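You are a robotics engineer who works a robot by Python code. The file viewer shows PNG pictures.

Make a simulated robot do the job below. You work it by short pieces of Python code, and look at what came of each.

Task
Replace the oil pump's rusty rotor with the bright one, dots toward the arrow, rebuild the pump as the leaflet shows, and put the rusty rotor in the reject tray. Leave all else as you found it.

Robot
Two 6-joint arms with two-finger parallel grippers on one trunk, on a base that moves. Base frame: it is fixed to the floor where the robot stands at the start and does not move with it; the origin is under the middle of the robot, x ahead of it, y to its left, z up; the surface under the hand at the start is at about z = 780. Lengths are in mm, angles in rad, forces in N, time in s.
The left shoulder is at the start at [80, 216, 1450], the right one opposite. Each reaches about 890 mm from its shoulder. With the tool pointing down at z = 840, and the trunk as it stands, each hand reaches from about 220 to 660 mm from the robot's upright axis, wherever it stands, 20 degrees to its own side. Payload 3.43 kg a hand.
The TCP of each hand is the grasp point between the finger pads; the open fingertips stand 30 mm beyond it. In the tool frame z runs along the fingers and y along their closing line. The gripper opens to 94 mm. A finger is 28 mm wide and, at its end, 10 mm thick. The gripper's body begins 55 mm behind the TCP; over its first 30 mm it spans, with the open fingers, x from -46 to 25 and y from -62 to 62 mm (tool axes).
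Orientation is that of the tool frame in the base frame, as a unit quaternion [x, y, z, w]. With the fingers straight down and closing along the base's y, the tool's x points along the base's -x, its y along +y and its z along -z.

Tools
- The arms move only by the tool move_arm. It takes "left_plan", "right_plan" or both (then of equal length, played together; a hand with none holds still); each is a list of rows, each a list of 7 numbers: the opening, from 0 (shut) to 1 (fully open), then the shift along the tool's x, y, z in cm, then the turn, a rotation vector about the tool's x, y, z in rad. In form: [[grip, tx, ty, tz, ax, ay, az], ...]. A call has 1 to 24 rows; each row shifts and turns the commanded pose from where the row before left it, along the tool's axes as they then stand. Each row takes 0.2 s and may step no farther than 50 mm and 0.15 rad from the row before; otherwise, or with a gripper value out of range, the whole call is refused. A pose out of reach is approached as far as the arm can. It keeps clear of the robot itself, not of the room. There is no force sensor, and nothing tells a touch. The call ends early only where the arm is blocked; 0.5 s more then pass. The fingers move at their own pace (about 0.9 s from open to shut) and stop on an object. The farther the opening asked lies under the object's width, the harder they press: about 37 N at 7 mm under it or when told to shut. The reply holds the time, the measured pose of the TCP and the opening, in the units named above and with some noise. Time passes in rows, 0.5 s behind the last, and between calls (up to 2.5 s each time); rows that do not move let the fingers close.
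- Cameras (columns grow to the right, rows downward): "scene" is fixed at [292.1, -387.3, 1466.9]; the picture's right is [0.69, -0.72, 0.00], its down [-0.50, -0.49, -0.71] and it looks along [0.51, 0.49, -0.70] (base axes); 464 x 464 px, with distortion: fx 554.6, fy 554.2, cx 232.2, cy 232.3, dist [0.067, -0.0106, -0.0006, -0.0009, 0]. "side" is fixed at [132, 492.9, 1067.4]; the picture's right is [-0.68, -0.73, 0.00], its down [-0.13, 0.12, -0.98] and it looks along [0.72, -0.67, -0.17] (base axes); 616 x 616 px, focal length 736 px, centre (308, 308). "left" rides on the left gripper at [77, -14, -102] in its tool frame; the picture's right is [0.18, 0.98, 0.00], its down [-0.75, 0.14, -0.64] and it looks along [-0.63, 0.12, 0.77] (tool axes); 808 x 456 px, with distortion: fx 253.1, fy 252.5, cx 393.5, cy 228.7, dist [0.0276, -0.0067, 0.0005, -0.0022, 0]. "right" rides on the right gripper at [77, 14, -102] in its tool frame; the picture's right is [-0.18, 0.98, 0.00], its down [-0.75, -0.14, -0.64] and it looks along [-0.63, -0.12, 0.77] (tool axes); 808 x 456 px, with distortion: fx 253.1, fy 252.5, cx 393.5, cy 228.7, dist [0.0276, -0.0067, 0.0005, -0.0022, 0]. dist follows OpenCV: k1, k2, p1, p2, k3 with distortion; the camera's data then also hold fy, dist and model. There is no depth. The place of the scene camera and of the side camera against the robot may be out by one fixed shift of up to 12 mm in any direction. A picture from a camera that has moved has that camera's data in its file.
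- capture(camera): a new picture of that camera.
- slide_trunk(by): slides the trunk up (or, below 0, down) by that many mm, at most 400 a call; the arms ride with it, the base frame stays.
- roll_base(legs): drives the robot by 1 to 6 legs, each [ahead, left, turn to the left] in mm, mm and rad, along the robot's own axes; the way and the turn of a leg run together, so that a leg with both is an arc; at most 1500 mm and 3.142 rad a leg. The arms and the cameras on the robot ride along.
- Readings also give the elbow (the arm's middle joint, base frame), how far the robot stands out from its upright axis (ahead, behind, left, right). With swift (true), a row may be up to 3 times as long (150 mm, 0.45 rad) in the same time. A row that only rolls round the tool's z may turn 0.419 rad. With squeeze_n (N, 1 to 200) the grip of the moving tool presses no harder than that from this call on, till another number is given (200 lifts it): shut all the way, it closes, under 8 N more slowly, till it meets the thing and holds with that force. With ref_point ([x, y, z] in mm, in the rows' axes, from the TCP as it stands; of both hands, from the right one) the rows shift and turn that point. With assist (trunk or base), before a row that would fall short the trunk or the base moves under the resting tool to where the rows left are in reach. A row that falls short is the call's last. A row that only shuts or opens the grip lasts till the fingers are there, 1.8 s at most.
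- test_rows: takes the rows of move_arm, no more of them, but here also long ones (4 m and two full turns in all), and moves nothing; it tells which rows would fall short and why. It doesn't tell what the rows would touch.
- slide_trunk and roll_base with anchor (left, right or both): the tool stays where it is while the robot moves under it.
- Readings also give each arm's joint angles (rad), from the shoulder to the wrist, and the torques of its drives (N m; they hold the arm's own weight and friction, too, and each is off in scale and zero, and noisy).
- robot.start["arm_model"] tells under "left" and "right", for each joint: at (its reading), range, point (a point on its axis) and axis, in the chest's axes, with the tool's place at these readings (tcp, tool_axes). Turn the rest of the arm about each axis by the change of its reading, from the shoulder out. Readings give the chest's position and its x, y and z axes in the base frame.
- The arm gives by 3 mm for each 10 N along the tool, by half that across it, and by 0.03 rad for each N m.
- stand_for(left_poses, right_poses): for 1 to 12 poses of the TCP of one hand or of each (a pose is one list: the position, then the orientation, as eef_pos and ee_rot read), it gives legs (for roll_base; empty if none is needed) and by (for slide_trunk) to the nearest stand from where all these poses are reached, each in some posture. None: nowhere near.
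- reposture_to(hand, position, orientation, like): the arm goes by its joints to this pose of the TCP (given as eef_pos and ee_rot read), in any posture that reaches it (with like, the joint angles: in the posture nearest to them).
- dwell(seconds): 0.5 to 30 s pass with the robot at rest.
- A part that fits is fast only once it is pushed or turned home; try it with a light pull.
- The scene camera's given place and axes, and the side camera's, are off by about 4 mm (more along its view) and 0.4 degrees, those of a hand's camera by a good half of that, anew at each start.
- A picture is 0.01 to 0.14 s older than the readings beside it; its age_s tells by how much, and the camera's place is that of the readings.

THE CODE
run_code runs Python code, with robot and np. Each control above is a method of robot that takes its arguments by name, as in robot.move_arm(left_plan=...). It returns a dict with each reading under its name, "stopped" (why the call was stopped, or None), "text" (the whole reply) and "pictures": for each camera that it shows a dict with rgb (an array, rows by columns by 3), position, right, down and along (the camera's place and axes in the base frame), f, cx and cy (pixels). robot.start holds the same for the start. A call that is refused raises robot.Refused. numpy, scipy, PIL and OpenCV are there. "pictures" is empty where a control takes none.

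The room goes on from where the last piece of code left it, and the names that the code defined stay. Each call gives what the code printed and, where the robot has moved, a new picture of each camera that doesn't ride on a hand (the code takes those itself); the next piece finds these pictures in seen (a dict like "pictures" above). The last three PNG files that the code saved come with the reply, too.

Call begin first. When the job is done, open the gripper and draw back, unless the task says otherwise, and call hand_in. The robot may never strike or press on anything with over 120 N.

Request:
begin()

```text
The code runs in /workdir/runs/start0.
clock: 0.0
left_eef_pos: [589.9, 243.4, 1043.8]
left_ee_rot: [0.001, 1.0, -0.001, 0.0]
left_grip_width: 94.2
left_joint angles: [0.054, 0.501, 0.0, 1.503, 0.0, -2.005, -0.054]
left_joint torques: [0.82, 17.0, 0.16, 7.11, 0.06, -0.03, 0.24]
left_elbow: [283.5, 225.1, 1148.6]
right_eef_pos: [545.7, -270.1, 1011.6]
right_ee_rot: [0.0, 1.0, 0.001, 0.0]
right_grip_width: 93.8
right_joint angles: [0.115, 0.361, 0.0, 1.621, 0.0, -1.983, -0.115]
right_joint torques: [0.11, 15.3, -0.11, 9.31, -0.01, -0.02, 0.17]
right_elbow: [240.8, -234.5, 1121.9]
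trunk travel left (down, up): [-781.0, 59.0]
robot x, y, heading: [2.6, -0.2, 0.0]
stands out: [636.0, 332.0, 305.0, 332.0]
chest position: [1.5, -0.0, 1448.8]
chest axes: [[1.0, 0.0, -0.0003], [0.0, 1.0, 0.0], [0.0003, 0.0, 1.0]]
at 0 s; pictures: scene, side
```

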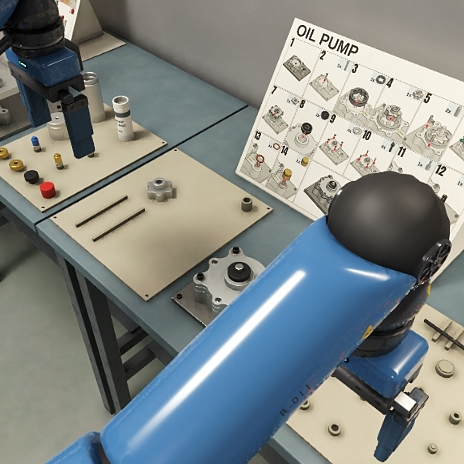

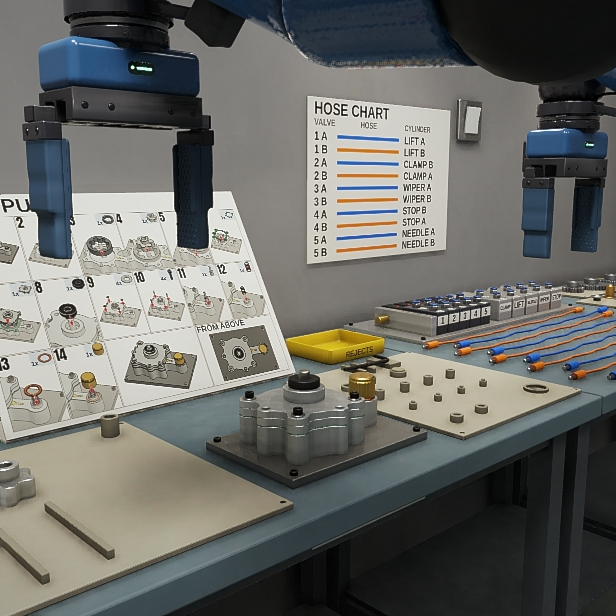

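```python
from PIL import Image
import json
print({k:v for k,v in robot.start.items() if k not in('pictures','text')})
def save(p,name,scale=1):
    im=Image.fromarray(np.asarray(p['rgb']).astype(np.uint8))
    if scale!=1: im=im.resize((int(im.width*scale),int(im.height*scale)),Image.LANCZOS)
    im.save(name)
r=robot.capture(camera='left'); print(r.keys(), {k:v for k,v in r['pictures']['left'].items() if k!='rgb'})
save(r['pictures']['left'],'l.png',2)
r=robot.capture(camera='right'); save(r['pictures']['right'],'r.png',2)
print(r['text'])
```

```text
{'stopped': None, 'clock': 0.0, 'left_eef_pos': [589.9, 243.4, 1043.8], 'left_ee_rot': [0.001, 1.0, -0.001, 0.0], 'left_grip_width': 94.2, 'left_joint angles': [0.054, 0.501, 0.0, 1.503, 0.0, -2.005, -0.054], 'left_joint torques': [0.82, 17.0, 0.16, 7.11, 0.06, -0.03, 0.24], 'left_elbow': [283.5, 225.1, 1148.6], 'right_eef_pos': [545.7, -270.1, 1011.6], 'right_ee_rot': [0.0, 1.0, 0.001, 0.0], 'right_grip_width': 93.8, 'right_joint angles': [0.115, 0.361, 0.0, 1.621, 0.0, -1.983, -0.115], 'right_joint torques': [0.11, 15.3, -0.11, 9.31, -0.01, -0.02, 0.17], 'right_elbow': [240.8, -234.5, 1121.9], 'trunk travel left (down, up)': [-781.0, 59.0], 'robot x, y, heading': [2.6, -0.2, 0.0], 'stands out': [636.0, 332.0, 305.0, 332.0], 'chest position': [1.5, -0.0, 1448.8], 'chest axes': [[1.0, 0.0, -0.0003], [0.0, 1.0, 0.0], [0.0003, 0.0, 1.0]], 'arm_model': {'left': {'at': [0.05463, 0.50143, 0.0, 1.50325, 0.0, -2.00469, -0.05463], 'range': [[-1.8675, 1.8675], [-1.15192, 2.16421], [0.0, 0.0], [0.03491, 2.56563], [-2.86234, 2.86234], [-2.00713, 2.00713], [-3.00197, 3.00197]], 'point': [[79.6, 215.6, 102.1], [79.6, 215.6, 0.2], [131.8, 218.5, -95.1], [286.1, 226.9, -299.7], [393.7, 232.8, -290.6], [589.3, 243.5, -199.7], [589.3, 243.5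, -269.7]], 'axis': [[-0.0003, 0.0, 1.0], [0.0546, -0.9985, 0.0], [0.0, 0.0, 0.0], [0.0546, -0.9985, 0.0], [-0.9059, -0.0495, -0.4206], [0.0546, -0.9985, 0.0], [-0.0003, 0.0, 1.0]], 'slides': [False, False, False, False, False, False, False], 'tcp': [589.3, 243.5, -404.7], 'tool_axes': [[-1.0, -0.0001, -0.0003], [-0.0001, 1.0, 0.0], [0.0003, 0.0, -1.0]]}, 'right': {'at': [0.11572, 0.36076, 0.0, 1.62211, 0.0, -1.98287, -0.11572], 'range': [[-1.8675, 1.8675], [-1.15192, 2.16421], [0.0, 0.0], [0.03491, 2.56563], [-2.86234, 2.86234], [-2.00713, 2.00713], [-3.00197, 3.00197]], 'point': [[79.6, -215.6, 102.1], [79.6, -215.6, 0.2], [117.8, -220.1, -101.5], [241.2, -234.4, -325.8], [348.4, -246.8, -319.0], [544.9, -269.7, -232.4], [544.9, -269.7, -302.4]], 'axis': [[0.0003, 0.0, -1.0], [-0.1154, -0.9933, 0.0], [0.0, 0.0, 0.0], [-0.1154, -0.9933, 0.0], [0.9101, -0.1058, 0.4007], [-0.1154, -0.9933, 0.0], [0.0003, -0.0001, -1.0]], 'slides': [False, False, False, False, False, False, False], 'tcp': [545.0, -269.7, -437.4], 'tool_axes': [[-1.0, 0.0, -0.0003], [0.0, 1.0, -0.0001], [0.0003, -0.0001, -1.0]]}}}
dict_keys(['stopped', 'text', 'taken', 'pictures']) {'position': array([ 512.5,  227.2, 1145.6]), 'right': array([-1.860e-01,  9.826e-01, -7.000e-04]), 'down': array([0.7535, 0.1431, 0.6416]), 'along': array([ 0.6305,  0.1188, -0.767 ]), 'f': 253.1, 'cx': 393.5, 'cy': 228.7, 'fy': 252.5, 'dist': array([ 0.0276, -0.0067,  0.0005, -0.0022,  0.    ]), 'model': 'radial', 'age_s': 0.114}
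taken
at 0 s; pictures: l.png, r.png
```

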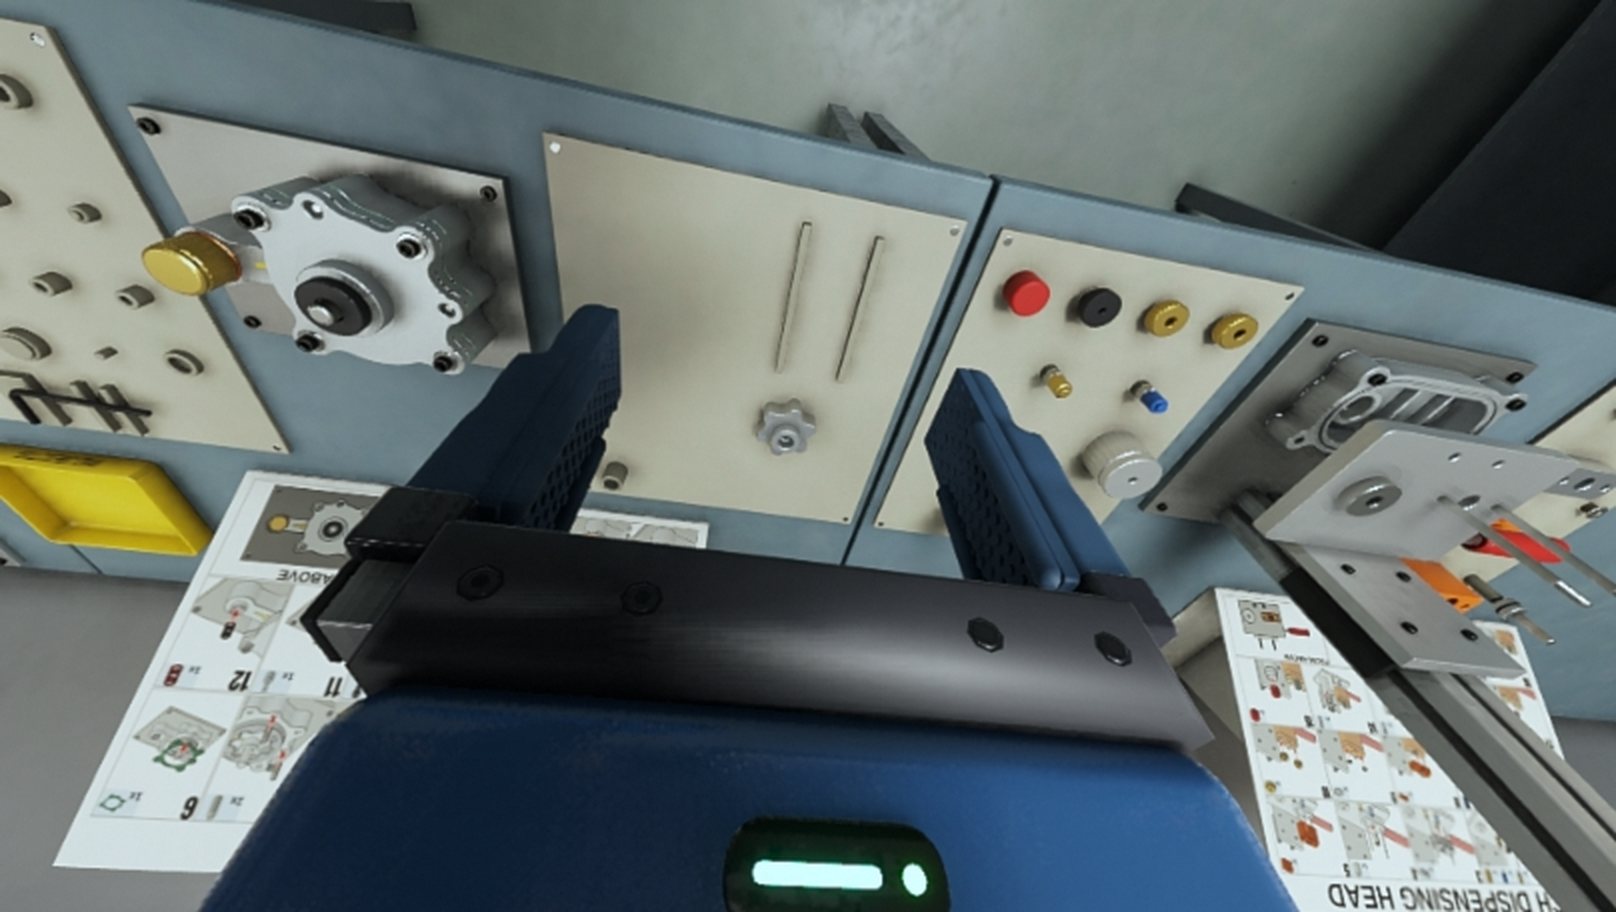

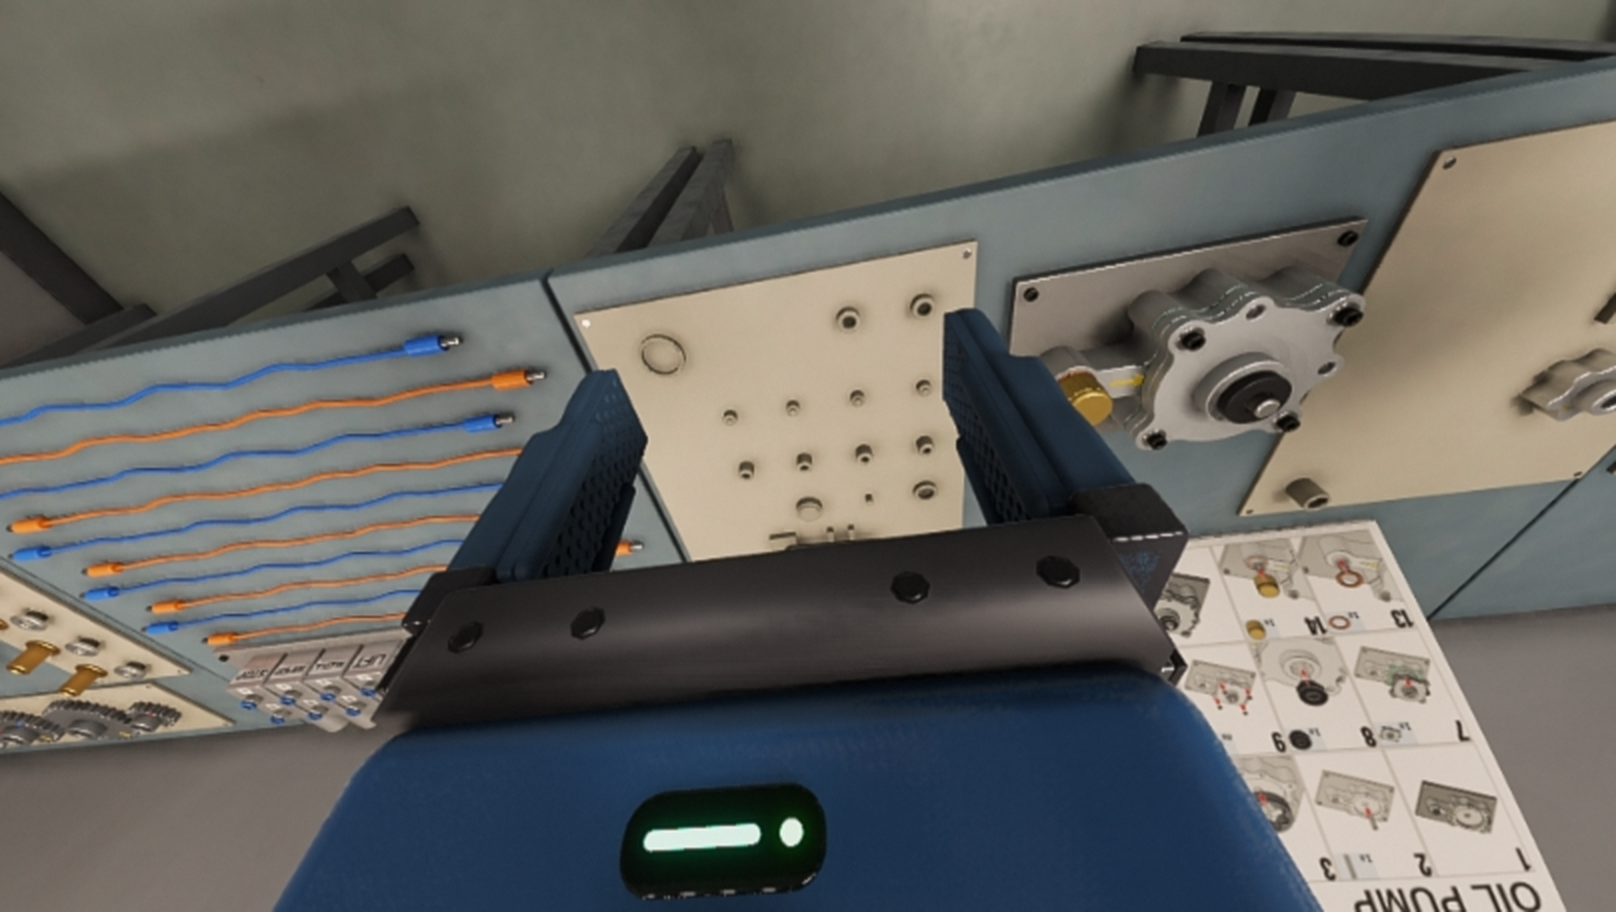

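```python
import time, cv2
from scipy.spatial.transform import Rotation as Rot
print(robot.start['text'])
for k in robot.start['pictures']:
    p=robot.start['pictures'][k]; print(k,{a:b for a,b in p.items() if a!='rgb'})
def crop(p,box,name,scale=4):
    im=Image.fromarray(np.asarray(p['rgb']).astype(np.uint8)).crop(box)
    im=im.resize((int(im.width*scale),int(im.height*scale)),Image.BICUBIC); im.save(name)
crop(robot.start['pictures']['side'],(0,180,320,460),'a.png',4)
crop(robot.start['pictures']['scene'],(230,10,464,230),'b.png',5)
crop(robot.start['pictures']['side'],(180,310,600,500),'c.png',4)
```

```text
clock: 0.0
left_eef_pos: [589.9, 243.4, 1043.8]
left_ee_rot: [0.001, 1.0, -0.001, 0.0]
left_grip_width: 94.2
left_joint angles: [0.054, 0.501, 0.0, 1.503, 0.0, -2.005, -0.054]
left_joint torques: [0.82, 17.0, 0.16, 7.11, 0.06, -0.03, 0.24]
left_elbow: [283.5, 225.1, 1148.6]
right_eef_pos: [545.7, -270.1, 1011.6]
right_ee_rot: [0.0, 1.0, 0.001, 0.0]
right_grip_width: 93.8
right_joint angles: [0.115, 0.361, 0.0, 1.621, 0.0, -1.983, -0.115]
right_joint torques: [0.11, 15.3, -0.11, 9.31, -0.01, -0.02, 0.17]
right_elbow: [240.8, -234.5, 1121.9]
trunk travel left (down, up): [-781.0, 59.0]
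robot x, y, heading: [2.6, -0.2, 0.0]
stands out: [636.0, 332.0, 305.0, 332.0]
chest position: [1.5, -0.0, 1448.8]
chest axes: [[1.0, 0.0, -0.0003], [0.0, 1.0, 0.0], [0.0003, 0.0, 1.0]]
scene {'position': array([ 292.1, -387.3, 1466.9]), 'right': array([ 0.6943, -0.7197,  0.    ]), 'down': array([-0.5046, -0.4868, -0.713 ]), 'along': array([ 0.5131,  0.495 , -0.7012]), 'f': 554.6, 'cx': 232.2, 'cy': 232.3, 'fy': 554.2, 'dist': array([ 0.067 , -0.0106, -0.0006, -0.0009,  0.    ]), 'model': 'radial', 'age_s': 0.11}
right {'position': array([ 469.2, -254.7, 1113.9]), 'right': array([ 1.842e-01,  9.829e-01, -6.000e-04]), 'down': array([ 0.7524, -0.1407,  0.6436]), 'along': array([ 0.6325, -0.1191, -0.7654]), 'f': 253.1, 'cx': 393.5, 'cy': 228.7, 'fy': 252.5, 'dist': array([ 0.0276, -0.0067,  0.0005, -0.0022,  0.    ]), 'model': 'radial', 'age_s': 0.121}
left {'position': array([ 512.5,  227.2, 1145.6]), 'right': array([-1.860e-01,  9.826e-01, -7.000e-04]), 'down': array([0.7535, 0.1431, 0.6416]), 'along': array([ 0.6305,  0.1188, -0.767 ]), 'f': 253.1, 'cx': 393.5, 'cy': 228.7, 'fy': 252.5, 'dist': array([ 0.0276, -0.0067,  0.0005, -0.0022,  0.    ]), 'model': 'radial', 'age_s': 0.114}
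side {'position': array([ 132. ,  492.9, 1067.4]), 'right': array([-0.6795, -0.7337,  0.    ]), 'down': array([-0.1282,  0.1187, -0.9846]), 'along': array([ 0.7224, -0.6691, -0.1747]), 'f': 736.1, 'cx': 308.0, 'cy': 308.0, 'age_s': 0.11}
at 0 s; pictures: a.png, b.png, c.png
```

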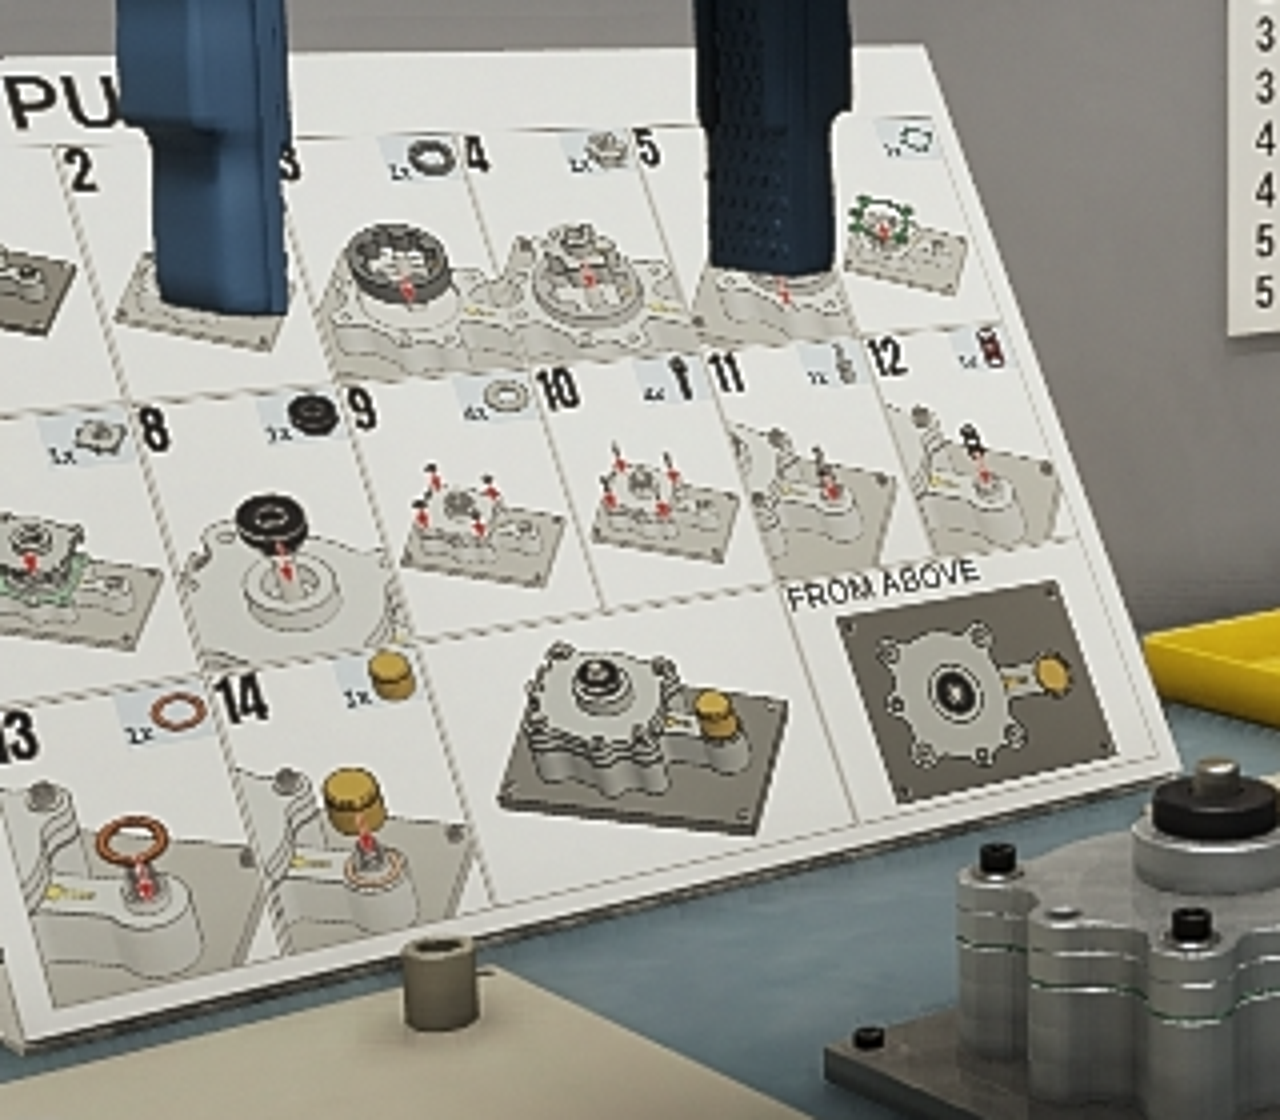

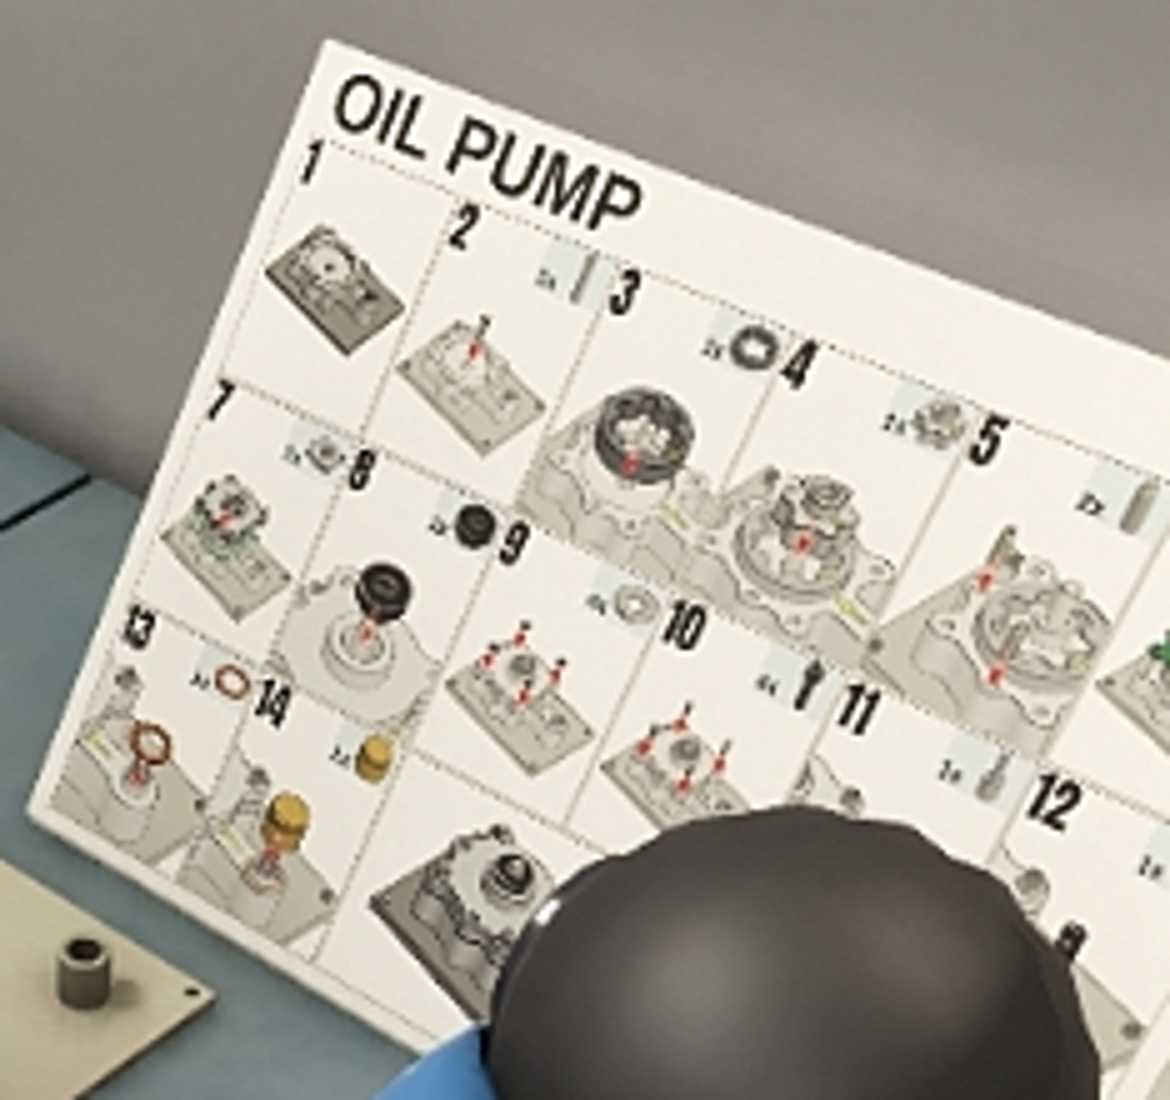

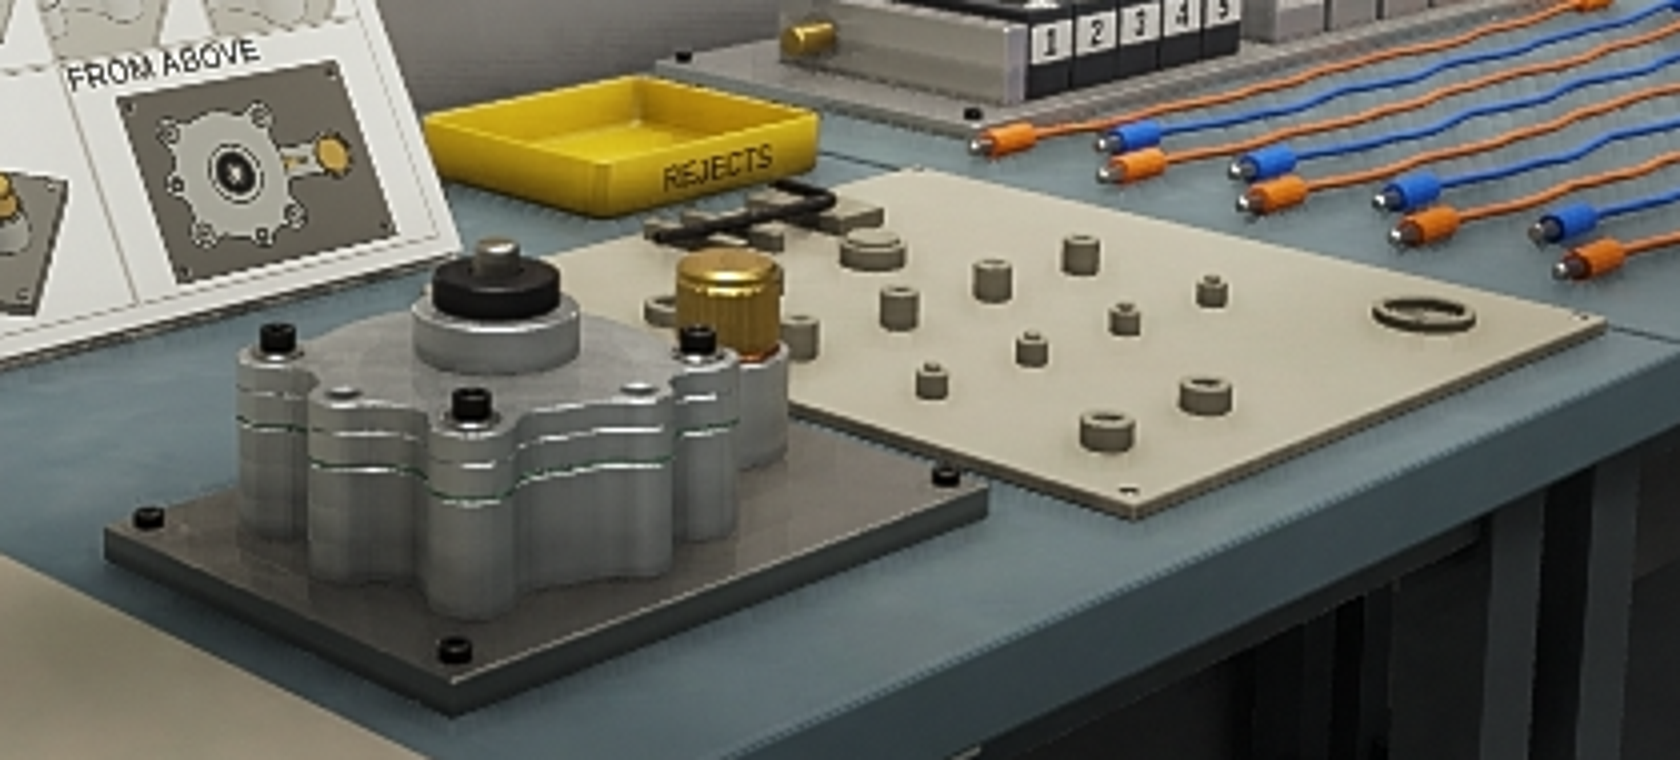

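```python
lib = r'''
import numpy as np, cv2, time
from PIL import Image, ImageDraw
from scipy.spatial.transform import Rotation as Rot
from scipy.optimize import least_squares
def Kd(p):
    K=np.array([[p['f'],0,p['cx']],[0,p.get('fy',p['f']),p['cy']],[0,0,1.]])
    return K,np.array(p.get('dist',np.zeros(5)),float)
def camR(p):
    R=np.stack([p['right'],p['down'],p['along']],1).astype(float)
    u,s,vt=np.linalg.svd(R); return u@vt
def proj(p,X):
    X=np.atleast_2d(np.array(X,float)); K,d=Kd(p)
    c=(X-p['position'])@camR(p)
    x=c[:,0]/c[:,2]; y=c[:,1]/c[:,2]; r2=x*x+y*y
    k=1+d[0]*r2+d[1]*r2**2+d[4]*r2**3
    xd=x*k+2*d[2]*x*y+d[3]*(r2+2*x*x); yd=y*k+d[2]*(r2+2*y*y)+2*d[3]*x*y
    return np.stack([K[0,0]*xd+K[0,2],K[1,1]*yd+K[1,2]],1)
def ray(p,uv):
    K,d=Kd(p); uv=np.array(uv,float).reshape(-1,1,2)
    n=cv2.undistortPointsIter(uv,K,d,None,None,(cv2.TERM_CRITERIA_COUNT|cv2.TERM_CRITERIA_EPS,50,1e-9)).reshape(-1,2)
    v=np.c_[n,np.ones(len(n))]@camR(p).T
    return v/np.linalg.norm(v,axis=1,keepdims=True)
def onz(p,uv,z):
    v=ray(p,uv); t=(z-p['position'][2])/v[:,2]
    o=p['position']+v*t[:,None]
    return o[0] if len(o)==1 else o
def tri(obs):
    A=np.zeros((3,3)); b=np.zeros(3)
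    for p,uv in obs:
        v=ray(p,uv)[0]; M=np.eye(3)-np.outer(v,v); A+=M; b+=M@p['position']
    X=np.linalg.solve(A,b)
    return X,[np.round(proj(p,X)[0]-np.array(uv),2) for p,uv in obs]
def ortho(p,c,half,z,res=0.15,name=None,grid=10,marks=()):
    # top view, x up, y left
    hx,hy=(half,half) if np.isscalar(half) else half
    nx=int(2*hx/res); ny=int(2*hy/res)
    xs=c[0]+hx-(np.arange(nx)+.5)*res; ys=c[1]+hy-(np.arange(ny)+.5)*res
    XX,YY=np.meshgrid(xs,ys,indexing='ij')
    uv=proj(p,np.stack([XX.ravel(),YY.ravel(),np.full(XX.size,z)],1)).astype(np.float32)
    im=cv2.remap(np.ascontiguousarray(p['rgb']).astype(np.uint8),uv[:,0].reshape(nx,ny),uv[:,1].reshape(nx,ny),cv2.INTER_CUBIC)
    I=Image.fromarray(im); D=ImageDraw.Draw(I)
    if grid:
        for x in np.arange(np.ceil((c[0]-hx)/grid)*grid,c[0]+hx,grid):
            r=(c[0]+hx-x)/res; D.line([(0,r),(8,r)],fill=(255,0,0)); D.text((10,r-5),'%g'%x,fill=(255,0,0))
            for y in np.arange(np.ceil((c[1]-hy)/grid)*grid,c[1]+hy,grid):
                q=(c[1]+hy-y)/res; D.point([(q,r),(q+1,r),(q-1,r),(q,r+1),(q,r-1)],fill=(255,0,0))
        for y in np.arange(np.ceil((c[1]-hy)/grid)*grid,c[1]+hy,grid):
            q=(c[1]+hy-y)/res; D.line([(q,0),(q,8)],fill=(255,0,0)); D.text((q-8,10),'%g'%y,fill=(255,0,0))
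    for m in marks:
        r=(c[0]+hx-m[0])/res; q=(c[1]+hy-m[1])/res; rr=(m[2] if len(m)>2 else 1)/res
        D.ellipse([q-rr,r-rr,q+rr,r+rr],outline=(0,255,0))
    if name: I.save(name)
    return I
def save(p,name,scale=2,flip=False):
    im=Image.fromarray(np.asarray(p['rgb']).astype(np.uint8))
    if scale!=1: im=im.resize((int(im.width*scale),int(im.height*scale)),Image.LANCZOS)
    if flip: im=im.rotate(180)
    im.save(name)
def crop(p,box,name=None,scale=4,ticks=10,pts=()):
    box=[int(b) for b in box]
    im=Image.fromarray(np.asarray(p['rgb']).astype(np.uint8)).crop(box)
    im=im.resize((int(im.width*scale),int(im.height*scale)),Image.BICUBIC)
    D=ImageDraw.Draw(im)
    if ticks:
        for u in range(-(-box[0]//ticks)*ticks,box[2],ticks):
            q=(u-box[0]+.5)*scale; D.line([(q,0),(q,6)],fill=(255,0,0)); D.text((q-8,7),str(u),fill=(255,0,0))
        for v in range(-(-box[1]//ticks)*ticks,box[3],ticks):
            q=(v-box[1]+.5)*scale; D.line([(0,q),(6,q)],fill=(255,0,0)); D.text((8,q-5),str(v),fill=(255,0,0))
    for u,v in pts:
        q=(u-box[0]+.5)*scale; r=(v-box[1]+.5)*scale
        D.ellipse([q-1.2,r-1.2,q+1.2,r+1.2],fill=(0,255,0))
    if name: im.save(name)
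    return im
def hcat(ims,name=None):
    W=sum(i.width for i in ims)+4*(len(ims)-1); H=max(i.height for i in ims)
    o=Image.new('RGB',(W,H),(255,255,255)); x=0
    for i in ims: o.paste(i,(x,0)); x+=i.width+4
    if name: o.save(name)
    return o
def vcat(ims,name=None):
    H=sum(i.height for i in ims)+4*(len(ims)-1); W=max(i.width for i in ims)
    o=Image.new('RGB',(W,H),(255,255,255)); y=0
    for i in ims: o.paste(i,(0,y)); y+=i.height+4
    if name: o.save(name)
    return o
'''
open('lib.py','w').write(lib); exec(lib)
np.set_printoptions(precision=2,suppress=True,linewidth=150)
S=robot.start['pictures']
L,Rr=S['left'],S['right']
print('shaft top',tri([(L,(320/2,315/2)),(Rr,(1267/2,408/2)),(S['side'],(180+497/4,310+245/4)),(S['scene'],(239,266))]))
print('plate corner screw',tri([(L,(489/2,192/2)),(Rr,(1347/2,238/2)),(S['side'],(180+455/4,310+643/4)),(S['scene'],(179,296))]))
print('rotor',tri([(L,(787/2,440/2)),(S['scene'],(159,182))]))
print('board corner', tri([(L,(555/2,148/2)),(Rr,(1449/2,162/2)),(S['scene'],(147.5,296))]))
# leaflet corners
print('leaf TL',tri([(Rr,(1560/2,911/2)),(S['scene'],(295,18))]))
print('leaf BL',tri([(Rr,(1376/2,520/2)),(S['scene'],(236,174)),(S['side'],(5,441))]))
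print('leaf BR',tri([(L,(247/2,472/2)),(S['side'],(295,371))]))
print('leaf TR',tri([(L,(55/2,864/2)),(S['side'],(231,191))]))
ortho(L,(600,50),(200,400),782,0.5,'a.png',50); ortho(Rr,(600,-150),(200,400),782,0.5,'b.png',50)
```

```text
shaft top (array([688.04, -14.67, 865.48]), [array([-2.68, -0.13]), array([-3.86,  0.05]), array([-1.41,  0.53]), array([-2.2 , -1.11])])
plate corner screw (array([626.6 ,  54.87, 791.64]), [array([-2.92,  1.03]), array([-2.5 , -0.44]), array([-1.26,  1.77]), array([-2.09, -1.14])])
rotor (array([780.98, 277.56, 798.06]), [array([-0.12,  1.  ]), array([-0.49,  0.79])])
board corner (array([596.01,  96.81, 783.05]), [array([-1.15,  1.67]), array([-4.63,  0.16]), array([-2.63, -1.15])])
leaf TL (array([1073.68,  216.41, 1038.26]), [array([-3.4 ,  0.67]), array([-2.28,  0.01])])
leaf BL (array([917.99, 213.26, 782.6 ]), [array([-4.41,  0.19]), array([-2.63, -2.47]), array([2.1, 1. ])])
leaf BR (array([ 917.  , -205.19,  786.31]), [array([-1.62, -0.45]), array([-1.44,  0.38])])
leaf TR (array([1061.08, -200.54, 1046.3 ]), [array([-3.44, -0.19]), array([-2.22,  0.24])])
at 0 s; pictures: a.png, b.png
```

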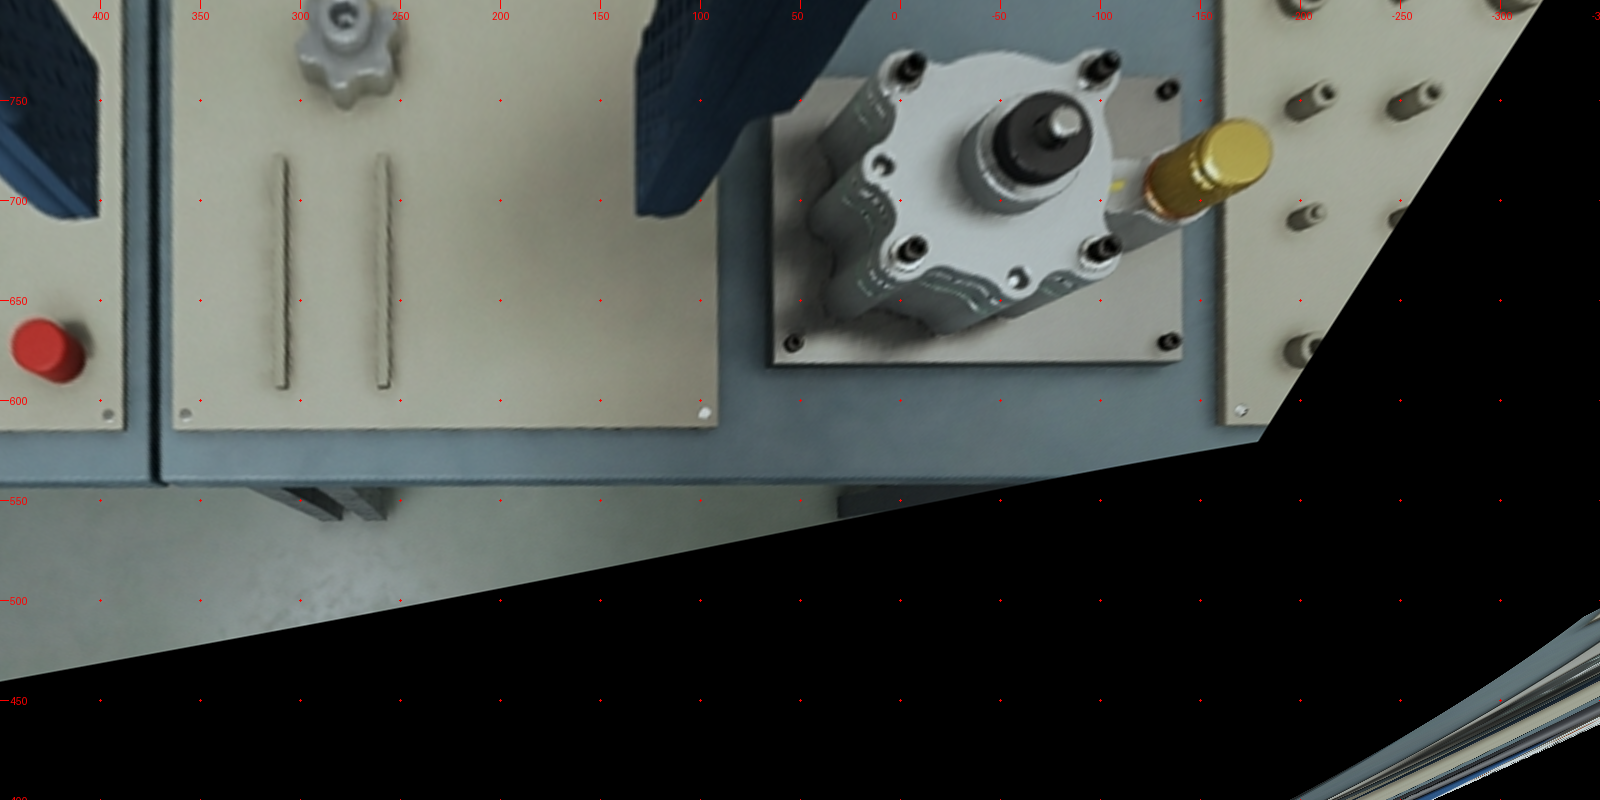

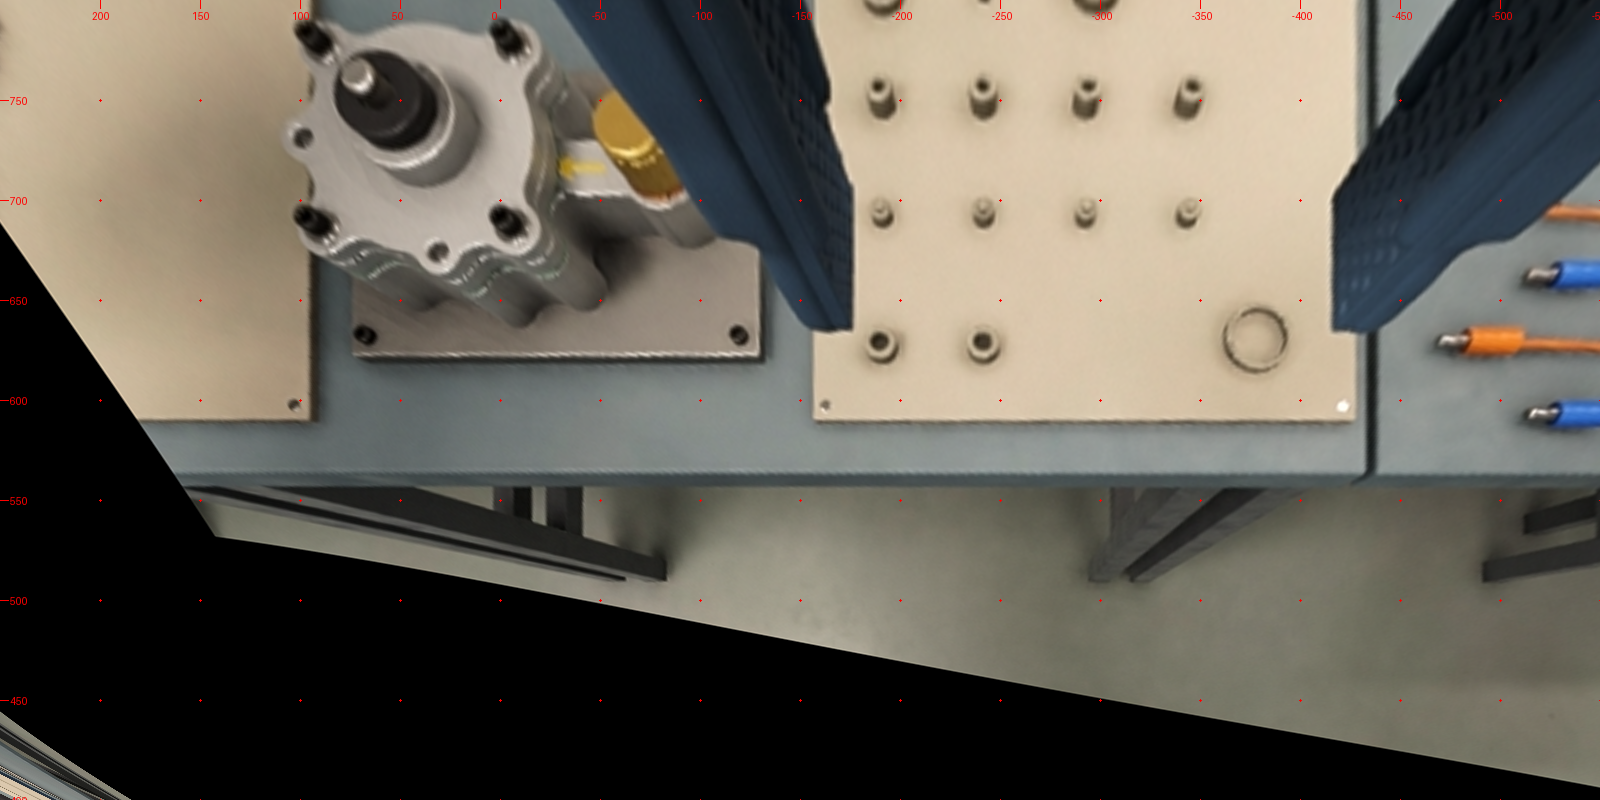

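```python
lib2 = r'''
AM=robot.start['arm_model']
def fk(h,q,full=False):
    m=AM[h]; T=np.eye(4); pts=[]; axs=[]
    for i in range(7):
        a=np.array(m['axis'][i],float); p=np.array(m['point'][i],float)
        pts.append(T[:3,:3]@p+T[:3,3])
        if np.linalg.norm(a)<.5: axs.append(a); continue
        a/=np.linalg.norm(a); axs.append(T[:3,:3]@a)
        R=Rot.from_rotvec(a*(q[i]-m['at'][i])).as_matrix()
        M=np.eye(4); M[:3,:3]=R; M[:3,3]=p-R@p; T=T@M
    R0=np.array(m['tool_axes'],float).T
    u,s,vt=np.linalg.svd(R0); R0=u@vt
    P=T[:3,:3]@np.array(m['tcp'])+T[:3,3]; R=T[:3,:3]@R0
    return (P,R,np.array(pts),np.array(axs)) if full else (P,R)
IDX=[0,1,3,4,5,6]
def ik(h,P,R,chest,q0=None):
    m=AM[h]; q0=np.array(m['at'] if q0 is None else q0,float)
    rg=np.array(m['range'])[IDX]
    def f(x):
        q=q0.copy(); q[IDX]=x; p,r=fk(h,q)
        return np.r_[p+chest-P,200*Rot.from_matrix(R@r.T).as_rotvec()]
    x0=np.clip(q0[IDX],rg[:,0]+1e-4,rg[:,1]-1e-4)
    s=least_squares(f,x0,bounds=(rg[:,0],rg[:,1]))
    q=q0.copy(); q[IDX]=s.x
    return q,np.linalg.norm(s.fun)
RD=np.array([[-1,0,0],[0,1,0],[0,0,-1.]])
def Rz(a): return Rot.from_rotvec([0,0,a]).as_matrix()
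def Ry(a): return Rot.from_rotvec([0,a,0]).as_matrix()
def Rx(a): return Rot.from_rotvec([a,0,0]).as_matrix()
def down(yaw_deg=0,tilt_deg=0):
    # yaw about base z; tilt>0: fingers point forward (away from camera side)
    return Rz(np.radians(yaw_deg))@Ry(-np.radians(tilt_deg))@RD
'''
open('lib2.py','w').write(lib2); exec(lib2)
print(fk('left',robot.start['left_joint angles']))
for bx,cz in [(150,1449),(150,1380),(200,1400),(150,1330),(220,1449)]:
    print('--',bx,cz)
    for h,P in [('right',(690,-15,860)),('right',(690,-15,980)),('right',(850,-300,810)),('right',(930,-300,850)),('right',(690,-190,815)),('left',(690,-15,860)),('left',(690,-15,1000)),('left',(780,277,820)),('left',(650,277,820))]:
        q,e=ik(h,np.array(P,float),down(),np.array([bx,0,cz])); print(h,P,q,round(e,1))
print(robot.stand_for(left_poses=[[690,-15,860,0,1,0,0],[780,277,820,0,1,0,0]],right_poses=[[690,-15,860,0,1,0,0],[850,-300,810,0,1,0,0],[930,-300,850,0,1,0,0]]))
```

```text
(array([ 589.05,  243.16, -405.  ]), array([[-1., -0., -0.],
       [-0.,  1., -0.],
       [ 0., -0., -1.]]))
-- 150 1449
right (690, -15, 860) [-0.41  0.45  0.    1.    0.   -1.45  0.41] 0.0
right (690, -15, 980) [-0.41  0.43  0.    1.41  0.   -1.84  0.41] 0.0
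right (850, -300, 810) [ 0.14  0.83  0.    0.22  0.   -0.87 -0.14] 61.6
right (930, -300, 850) [ 0.12  0.91  0.    0.22  0.   -0.86 -0.12] 97.1
right (690, -190, 815) [-0.06  0.35  0.    1.02  0.   -1.37  0.06] 0.0
left (690, -15, 860) [-0.46  0.5   0.    0.92  0.   -1.42  0.46] 0.0
left (690, -15, 1000) [-0.46  0.48  0.    1.39  0.   -1.87  0.46] 0.0
left (780, 277, 820) [ 0.11  0.81  0.    0.22 -0.   -0.99 -0.11] 10.7
left (650, 277, 820) [ 0.14  0.22  0.    1.22 -0.   -1.44 -0.15] 0.0
-- 150 1380
right (690, -15, 860) [-0.41  0.42  0.    1.26  0.   -1.69  0.41] 0.0
right (690, -15, 980) [-0.41  0.48  0.    1.55  0.   -2.01  0.41] 5.6
right (850, -300, 810) [ 0.14  0.93  0.    0.22  0.   -1.04 -0.14] 31.0
right (930, -300, 850) [ 0.12  1.01  0.    0.22  0.   -1.01 -0.12] 70.1
right (690, -190, 815) [-0.06  0.3   0.    1.31  0.   -1.61  0.06] 0.0
left (690, -15, 860) [-0.46  0.46  0.    1.2   0.   -1.66  0.46] 0.0
left (690, -15, 1000) [-0.46  0.52  0.    1.53  0.   -2.01  0.46] 12.2
left (780, 277, 820) [ 0.11  0.64  0.    0.77 -0.   -1.41 -0.11] 0.0
left (650, 277, 820) [ 0.14  0.19  0.    1.48 -0.   -1.67 -0.15] 0.0
-- 200 1400
right (690, -15, 860) [-0.45  0.28  0.    1.41  0.   -1.69  0.45] 0.0
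right (690, -15, 980) [-0.45  0.33  0.    1.71  0.   -2.01  0.45] 8.6
right (850, -300, 810) [ 0.15  0.88  0.    0.22  0.   -1.07 -0.15] 7.2
right (930, -300, 850) [ 0.13  0.96  0.    0.22  0.   -1.04 -0.13] 43.2
right (690, -190, 815) [-0.06  0.16  0.    1.44  0.   -1.6   0.06] 0.0
left (690, -15, 860) [-0.51  0.33  0.    1.35  0.   -1.68  0.51] 0.0
left (690, -15, 1000) [-0.51  0.37  0.    1.7   0.   -2.01  0.51] 16.2
left (780, 277, 820) [ 0.12  0.45  0.    1.03 -0.   -1.48 -0.12] 0.0
left (650, 277, 820) [ 0.16  0.05  0.    1.59 -0.   -1.64 -0.16] 0.0
-- 150 1330
right (690, -15, 860) [-0.41  0.43  0.    1.4   0.   -1.84  0.41] 0.0
right (690, -15, 980) [-0.41  0.48  0.    1.65  0.   -2.01  0.41] 34.1
right (850, -300, 810) [ 0.14  1.    0.    0.22  0.   -1.17 -0.14] 12.5
right (930, -300, 850) [ 0.12  1.07  0.    0.22  0.   -1.12 -0.12] 54.1
right (690, -190, 815) [-0.06  0.3   0.    1.47  0.   -1.77  0.06] 0.0
left (690, -15, 860) [-0.46  0.47  0.    1.34  0.   -1.81  0.46] 0.0
left (690, -15, 1000) [-0.46  0.53  0.    1.63  0.   -2.01  0.46] 40.2
left (780, 277, 820) [ 0.11  0.6   0.    1.   -0.   -1.6  -0.11] 0.0
left (650, 277, 820) [ 0.14  0.2   0.    1.62 -0.   -1.82 -0.15] 0.0
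-- 220 1449
right (690, -15, 860) [-0.47  0.24  0.    1.32  0.   -1.56  0.47] 0.0
right (690, -15, 980) [-0.47  0.26  0.    1.67  0.   -1.93  0.47] 0.0
right (850, -300, 810) [ 0.15  0.8   0.    0.22  0.   -0.96 -0.15] 17.3
right (930, -300, 850) [ 0.13  0.89  0.    0.22  0.   -0.96 -0.13] 49.7
right (690, -190, 815) [-0.07  0.12  0.    1.33  0.   -1.45  0.07] 0.0
left (690, -15, 860) [-0.53  0.28  0.    1.26  0.   -1.54  0.53] 0.0
left (690, -15, 1000) [-0.53  0.31  0.    1.66  0.   -1.97  0.53] 0.0
left (780, 277, 820) [ 0.13  0.43  0.    0.91 -0.   -1.34 -0.13] 0.0
left (650, 277, 820) [ 0.17  0.01  0.    1.48 -0.   -1.49 -0.17] 0.0
{'stopped': None, 'text': 'legs: [[375.0, -75.0, 0.0]]\nby: -100.0', 'legs': [[375.0, -75.0, 0.0]], 'by': -100.0, 'pictures': {}}
at 0 s; pictures: scene, side
```

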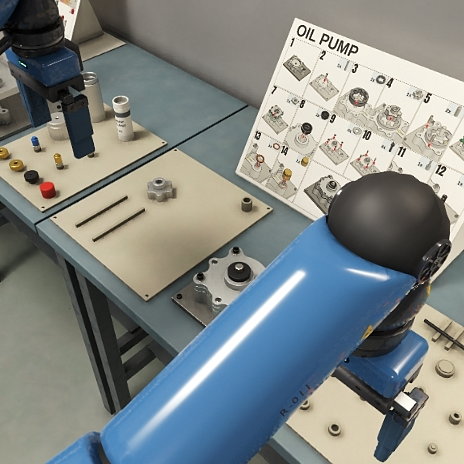

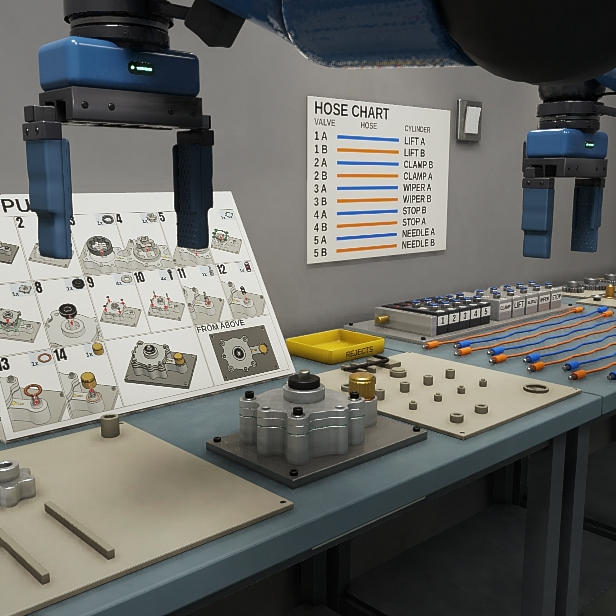

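```python
lib3 = r'''
class St: pass
if 'st' not in globals():
    st=St(); st.last=robot.start; st.cmd={}; st.grip={'left':1.0,'right':1.0}; st.log=[]
def meas(h,r=None):
    r=r or st.last
    return np.array(r[h+'_eef_pos'],float),Rot.from_quat(r[h+'_ee_rot']).as_matrix()
def sync(h):
    st.cmd[h]=meas(h)
def yawtilt(R):
    M=R@RD.T; e=Rot.from_matrix(M).as_euler('ZYX',degrees=True); return np.array([e[0],-e[1],e[2]])
def status(h):
    P,R=meas(h); Pc,Rc=st.cmd[h]; r=st.last
    return '%s t=%.0f P=%s ytr=%s dP=%s dR=%s w=%.1f q=%s'%(h,r['clock'],P,yawtilt(R),P-Pc,np.degrees(Rot.from_matrix(R@Rc.T).as_rotvec()),r[h+'_grip_width'],np.array(r[h+'_joint angles']))
def mkrows(P0,R0,P1,R1,g,step=35.,astep=0.12,n=None):
    rv=Rot.from_matrix(R0.T@R1).as_rotvec()
    if n is None: n=max(1,int(np.ceil(max(np.linalg.norm(P1-P0)/step,np.linalg.norm(rv)/astep)-1e-9)))
    rows=[]; R=R0
    for i in range(n):
        t=R.T@(P1-P0)/n/10
        rows.append([float(g)]+[float(x) for x in t]+[float(x) for x in rv/n]); R=R@Rot.from_rotvec(rv/n).as_matrix()
    return rows
def send(h,rows,**kw):
    for i in range(0,len(rows),24):
        ch=rows[i:i+24]
        r=robot.move_arm(**{h+'_plan':ch},**kw); st.last=r
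        P,R=st.cmd[h]
        for w in ch:
            P=P+R@np.array(w[1:4])*10; R=R@Rot.from_rotvec(w[4:7]).as_matrix()
        st.cmd[h]=(P,R); st.grip[h]=ch[-1][0]
        if r['stopped']:
            print('STOPPED',r['stopped']); print(r['text']); sync(h); raise RuntimeError('stopped')
    return r
def move(h,P=None,R=None,g=None,step=35.,astep=0.12,n=None,hold=0,quiet=False,**kw):
    P0,R0=st.cmd[h]
    P=P0 if P is None else np.array(P,float); R=R0 if R is None else R
    g=st.grip[h] if g is None else g
    rows=mkrows(P0,R0,P,R,g,step,astep,n)+[[float(g),0,0,0,0,0,0]]*hold
    r=send(h,rows,**kw)
    if not quiet: print(status(h))
    return r
def rel(h,d,**kw): return move(h,st.cmd[h][0]+np.array(d,float),**kw)
def grip(h,w,quiet=False,**kw):
    r=send(h,[[float(np.clip(w/94.,0,1)),0,0,0,0,0,0]],**kw)
    if not quiet: print(status(h))
    return r
def roll(h,a,astep=0.4,quiet=False,dz=0,**kw):
    # turn about the tool z by a (rad; + = clockwise seen from above)
    n=max(1,int(np.ceil(abs(a)/astep)))
    r=send(h,[[st.grip[h],0,0,dz/10/n,0,0,a/n]]*n,**kw)
    if not quiet: print(status(h))
    return r
def dwell(s=0.5):
    st.last=robot.dwell(seconds=s); return st.last
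def cap(c):
    return robot.capture(camera=c)['pictures'][c]
'''
open('lib3.py','w').write(lib3); exec(lib3)
sync('left'); sync('right')
print(status('right'))
r=roll('right',2.6)
print(r['text']); print(r['pictures'].keys())
p=cap('right'); save(p,'a.png',2)
ortho(p,(300,0),(500,500),0,1,'b.png',100)
```

```text
right t=0 P=[ 545.7 -270.1 1011.6] ytr=[ 0.   -0.    0.11] dP=[0. 0. 0.] dR=[0. 0. 0.] w=93.8 q=[ 0.12  0.36  0.    1.62  0.   -1.98 -0.12]
right t=2 P=[ 545.3 -270.  1010.6] ytr=[-148.9     0.14    0.08] dP=[-0.4  0.1 -1. ] dR=[-0.26  0.08  0.07] w=93.8 q=[ 0.11  0.36  0.    1.62 -0.   -1.98  2.48]
clock: 1.9
left_eef_pos: [590.2, 243.3, 1043.4]
left_ee_rot: [0.001, 1.0, -0.001, 0.0]
left_grip_width: 94.2
left_joint angles: [0.054, 0.503, 0.0, 1.501, 0.0, -2.004, -0.054]
left_joint torques: [0.05, 16.88, 0.27, 7.01, 0.06, -0.04, 0.31]
left_elbow: [285.3, 224.0, 1149.0]
right_eef_pos: [545.3, -270.0, 1010.6]
right_ee_rot: [0.963, 0.268, -0.001, 0.001]
right_grip_width: 93.8
right_joint angles: [0.113, 0.363, 0.0, 1.618, -0.002, -1.981, 2.484]
right_joint torques: [-0.17, 15.79, -0.25, 9.2, 0.04, 0.03, 0.13]
right_elbow: [241.7, -235.9, 1124.3]
right joints allow a turn about the tool's z of: [0.524, -5.411]
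trunk travel left (down, up): [-781.0, 59.0]
robot x, y, heading: [2.6, -0.2, 0.0]
stands out: [646.0, 332.0, 305.0, 330.0]
chest position: [1.5, -0.1, 1448.8]
chest axes: [[1.0, 0.0, -0.0003], [0.0, 1.0, 0.0001], [0.0003, -0.0001, 1.0]]
dict_keys([])
at 2 s; pictures: scene, side, a.png, b.png
```

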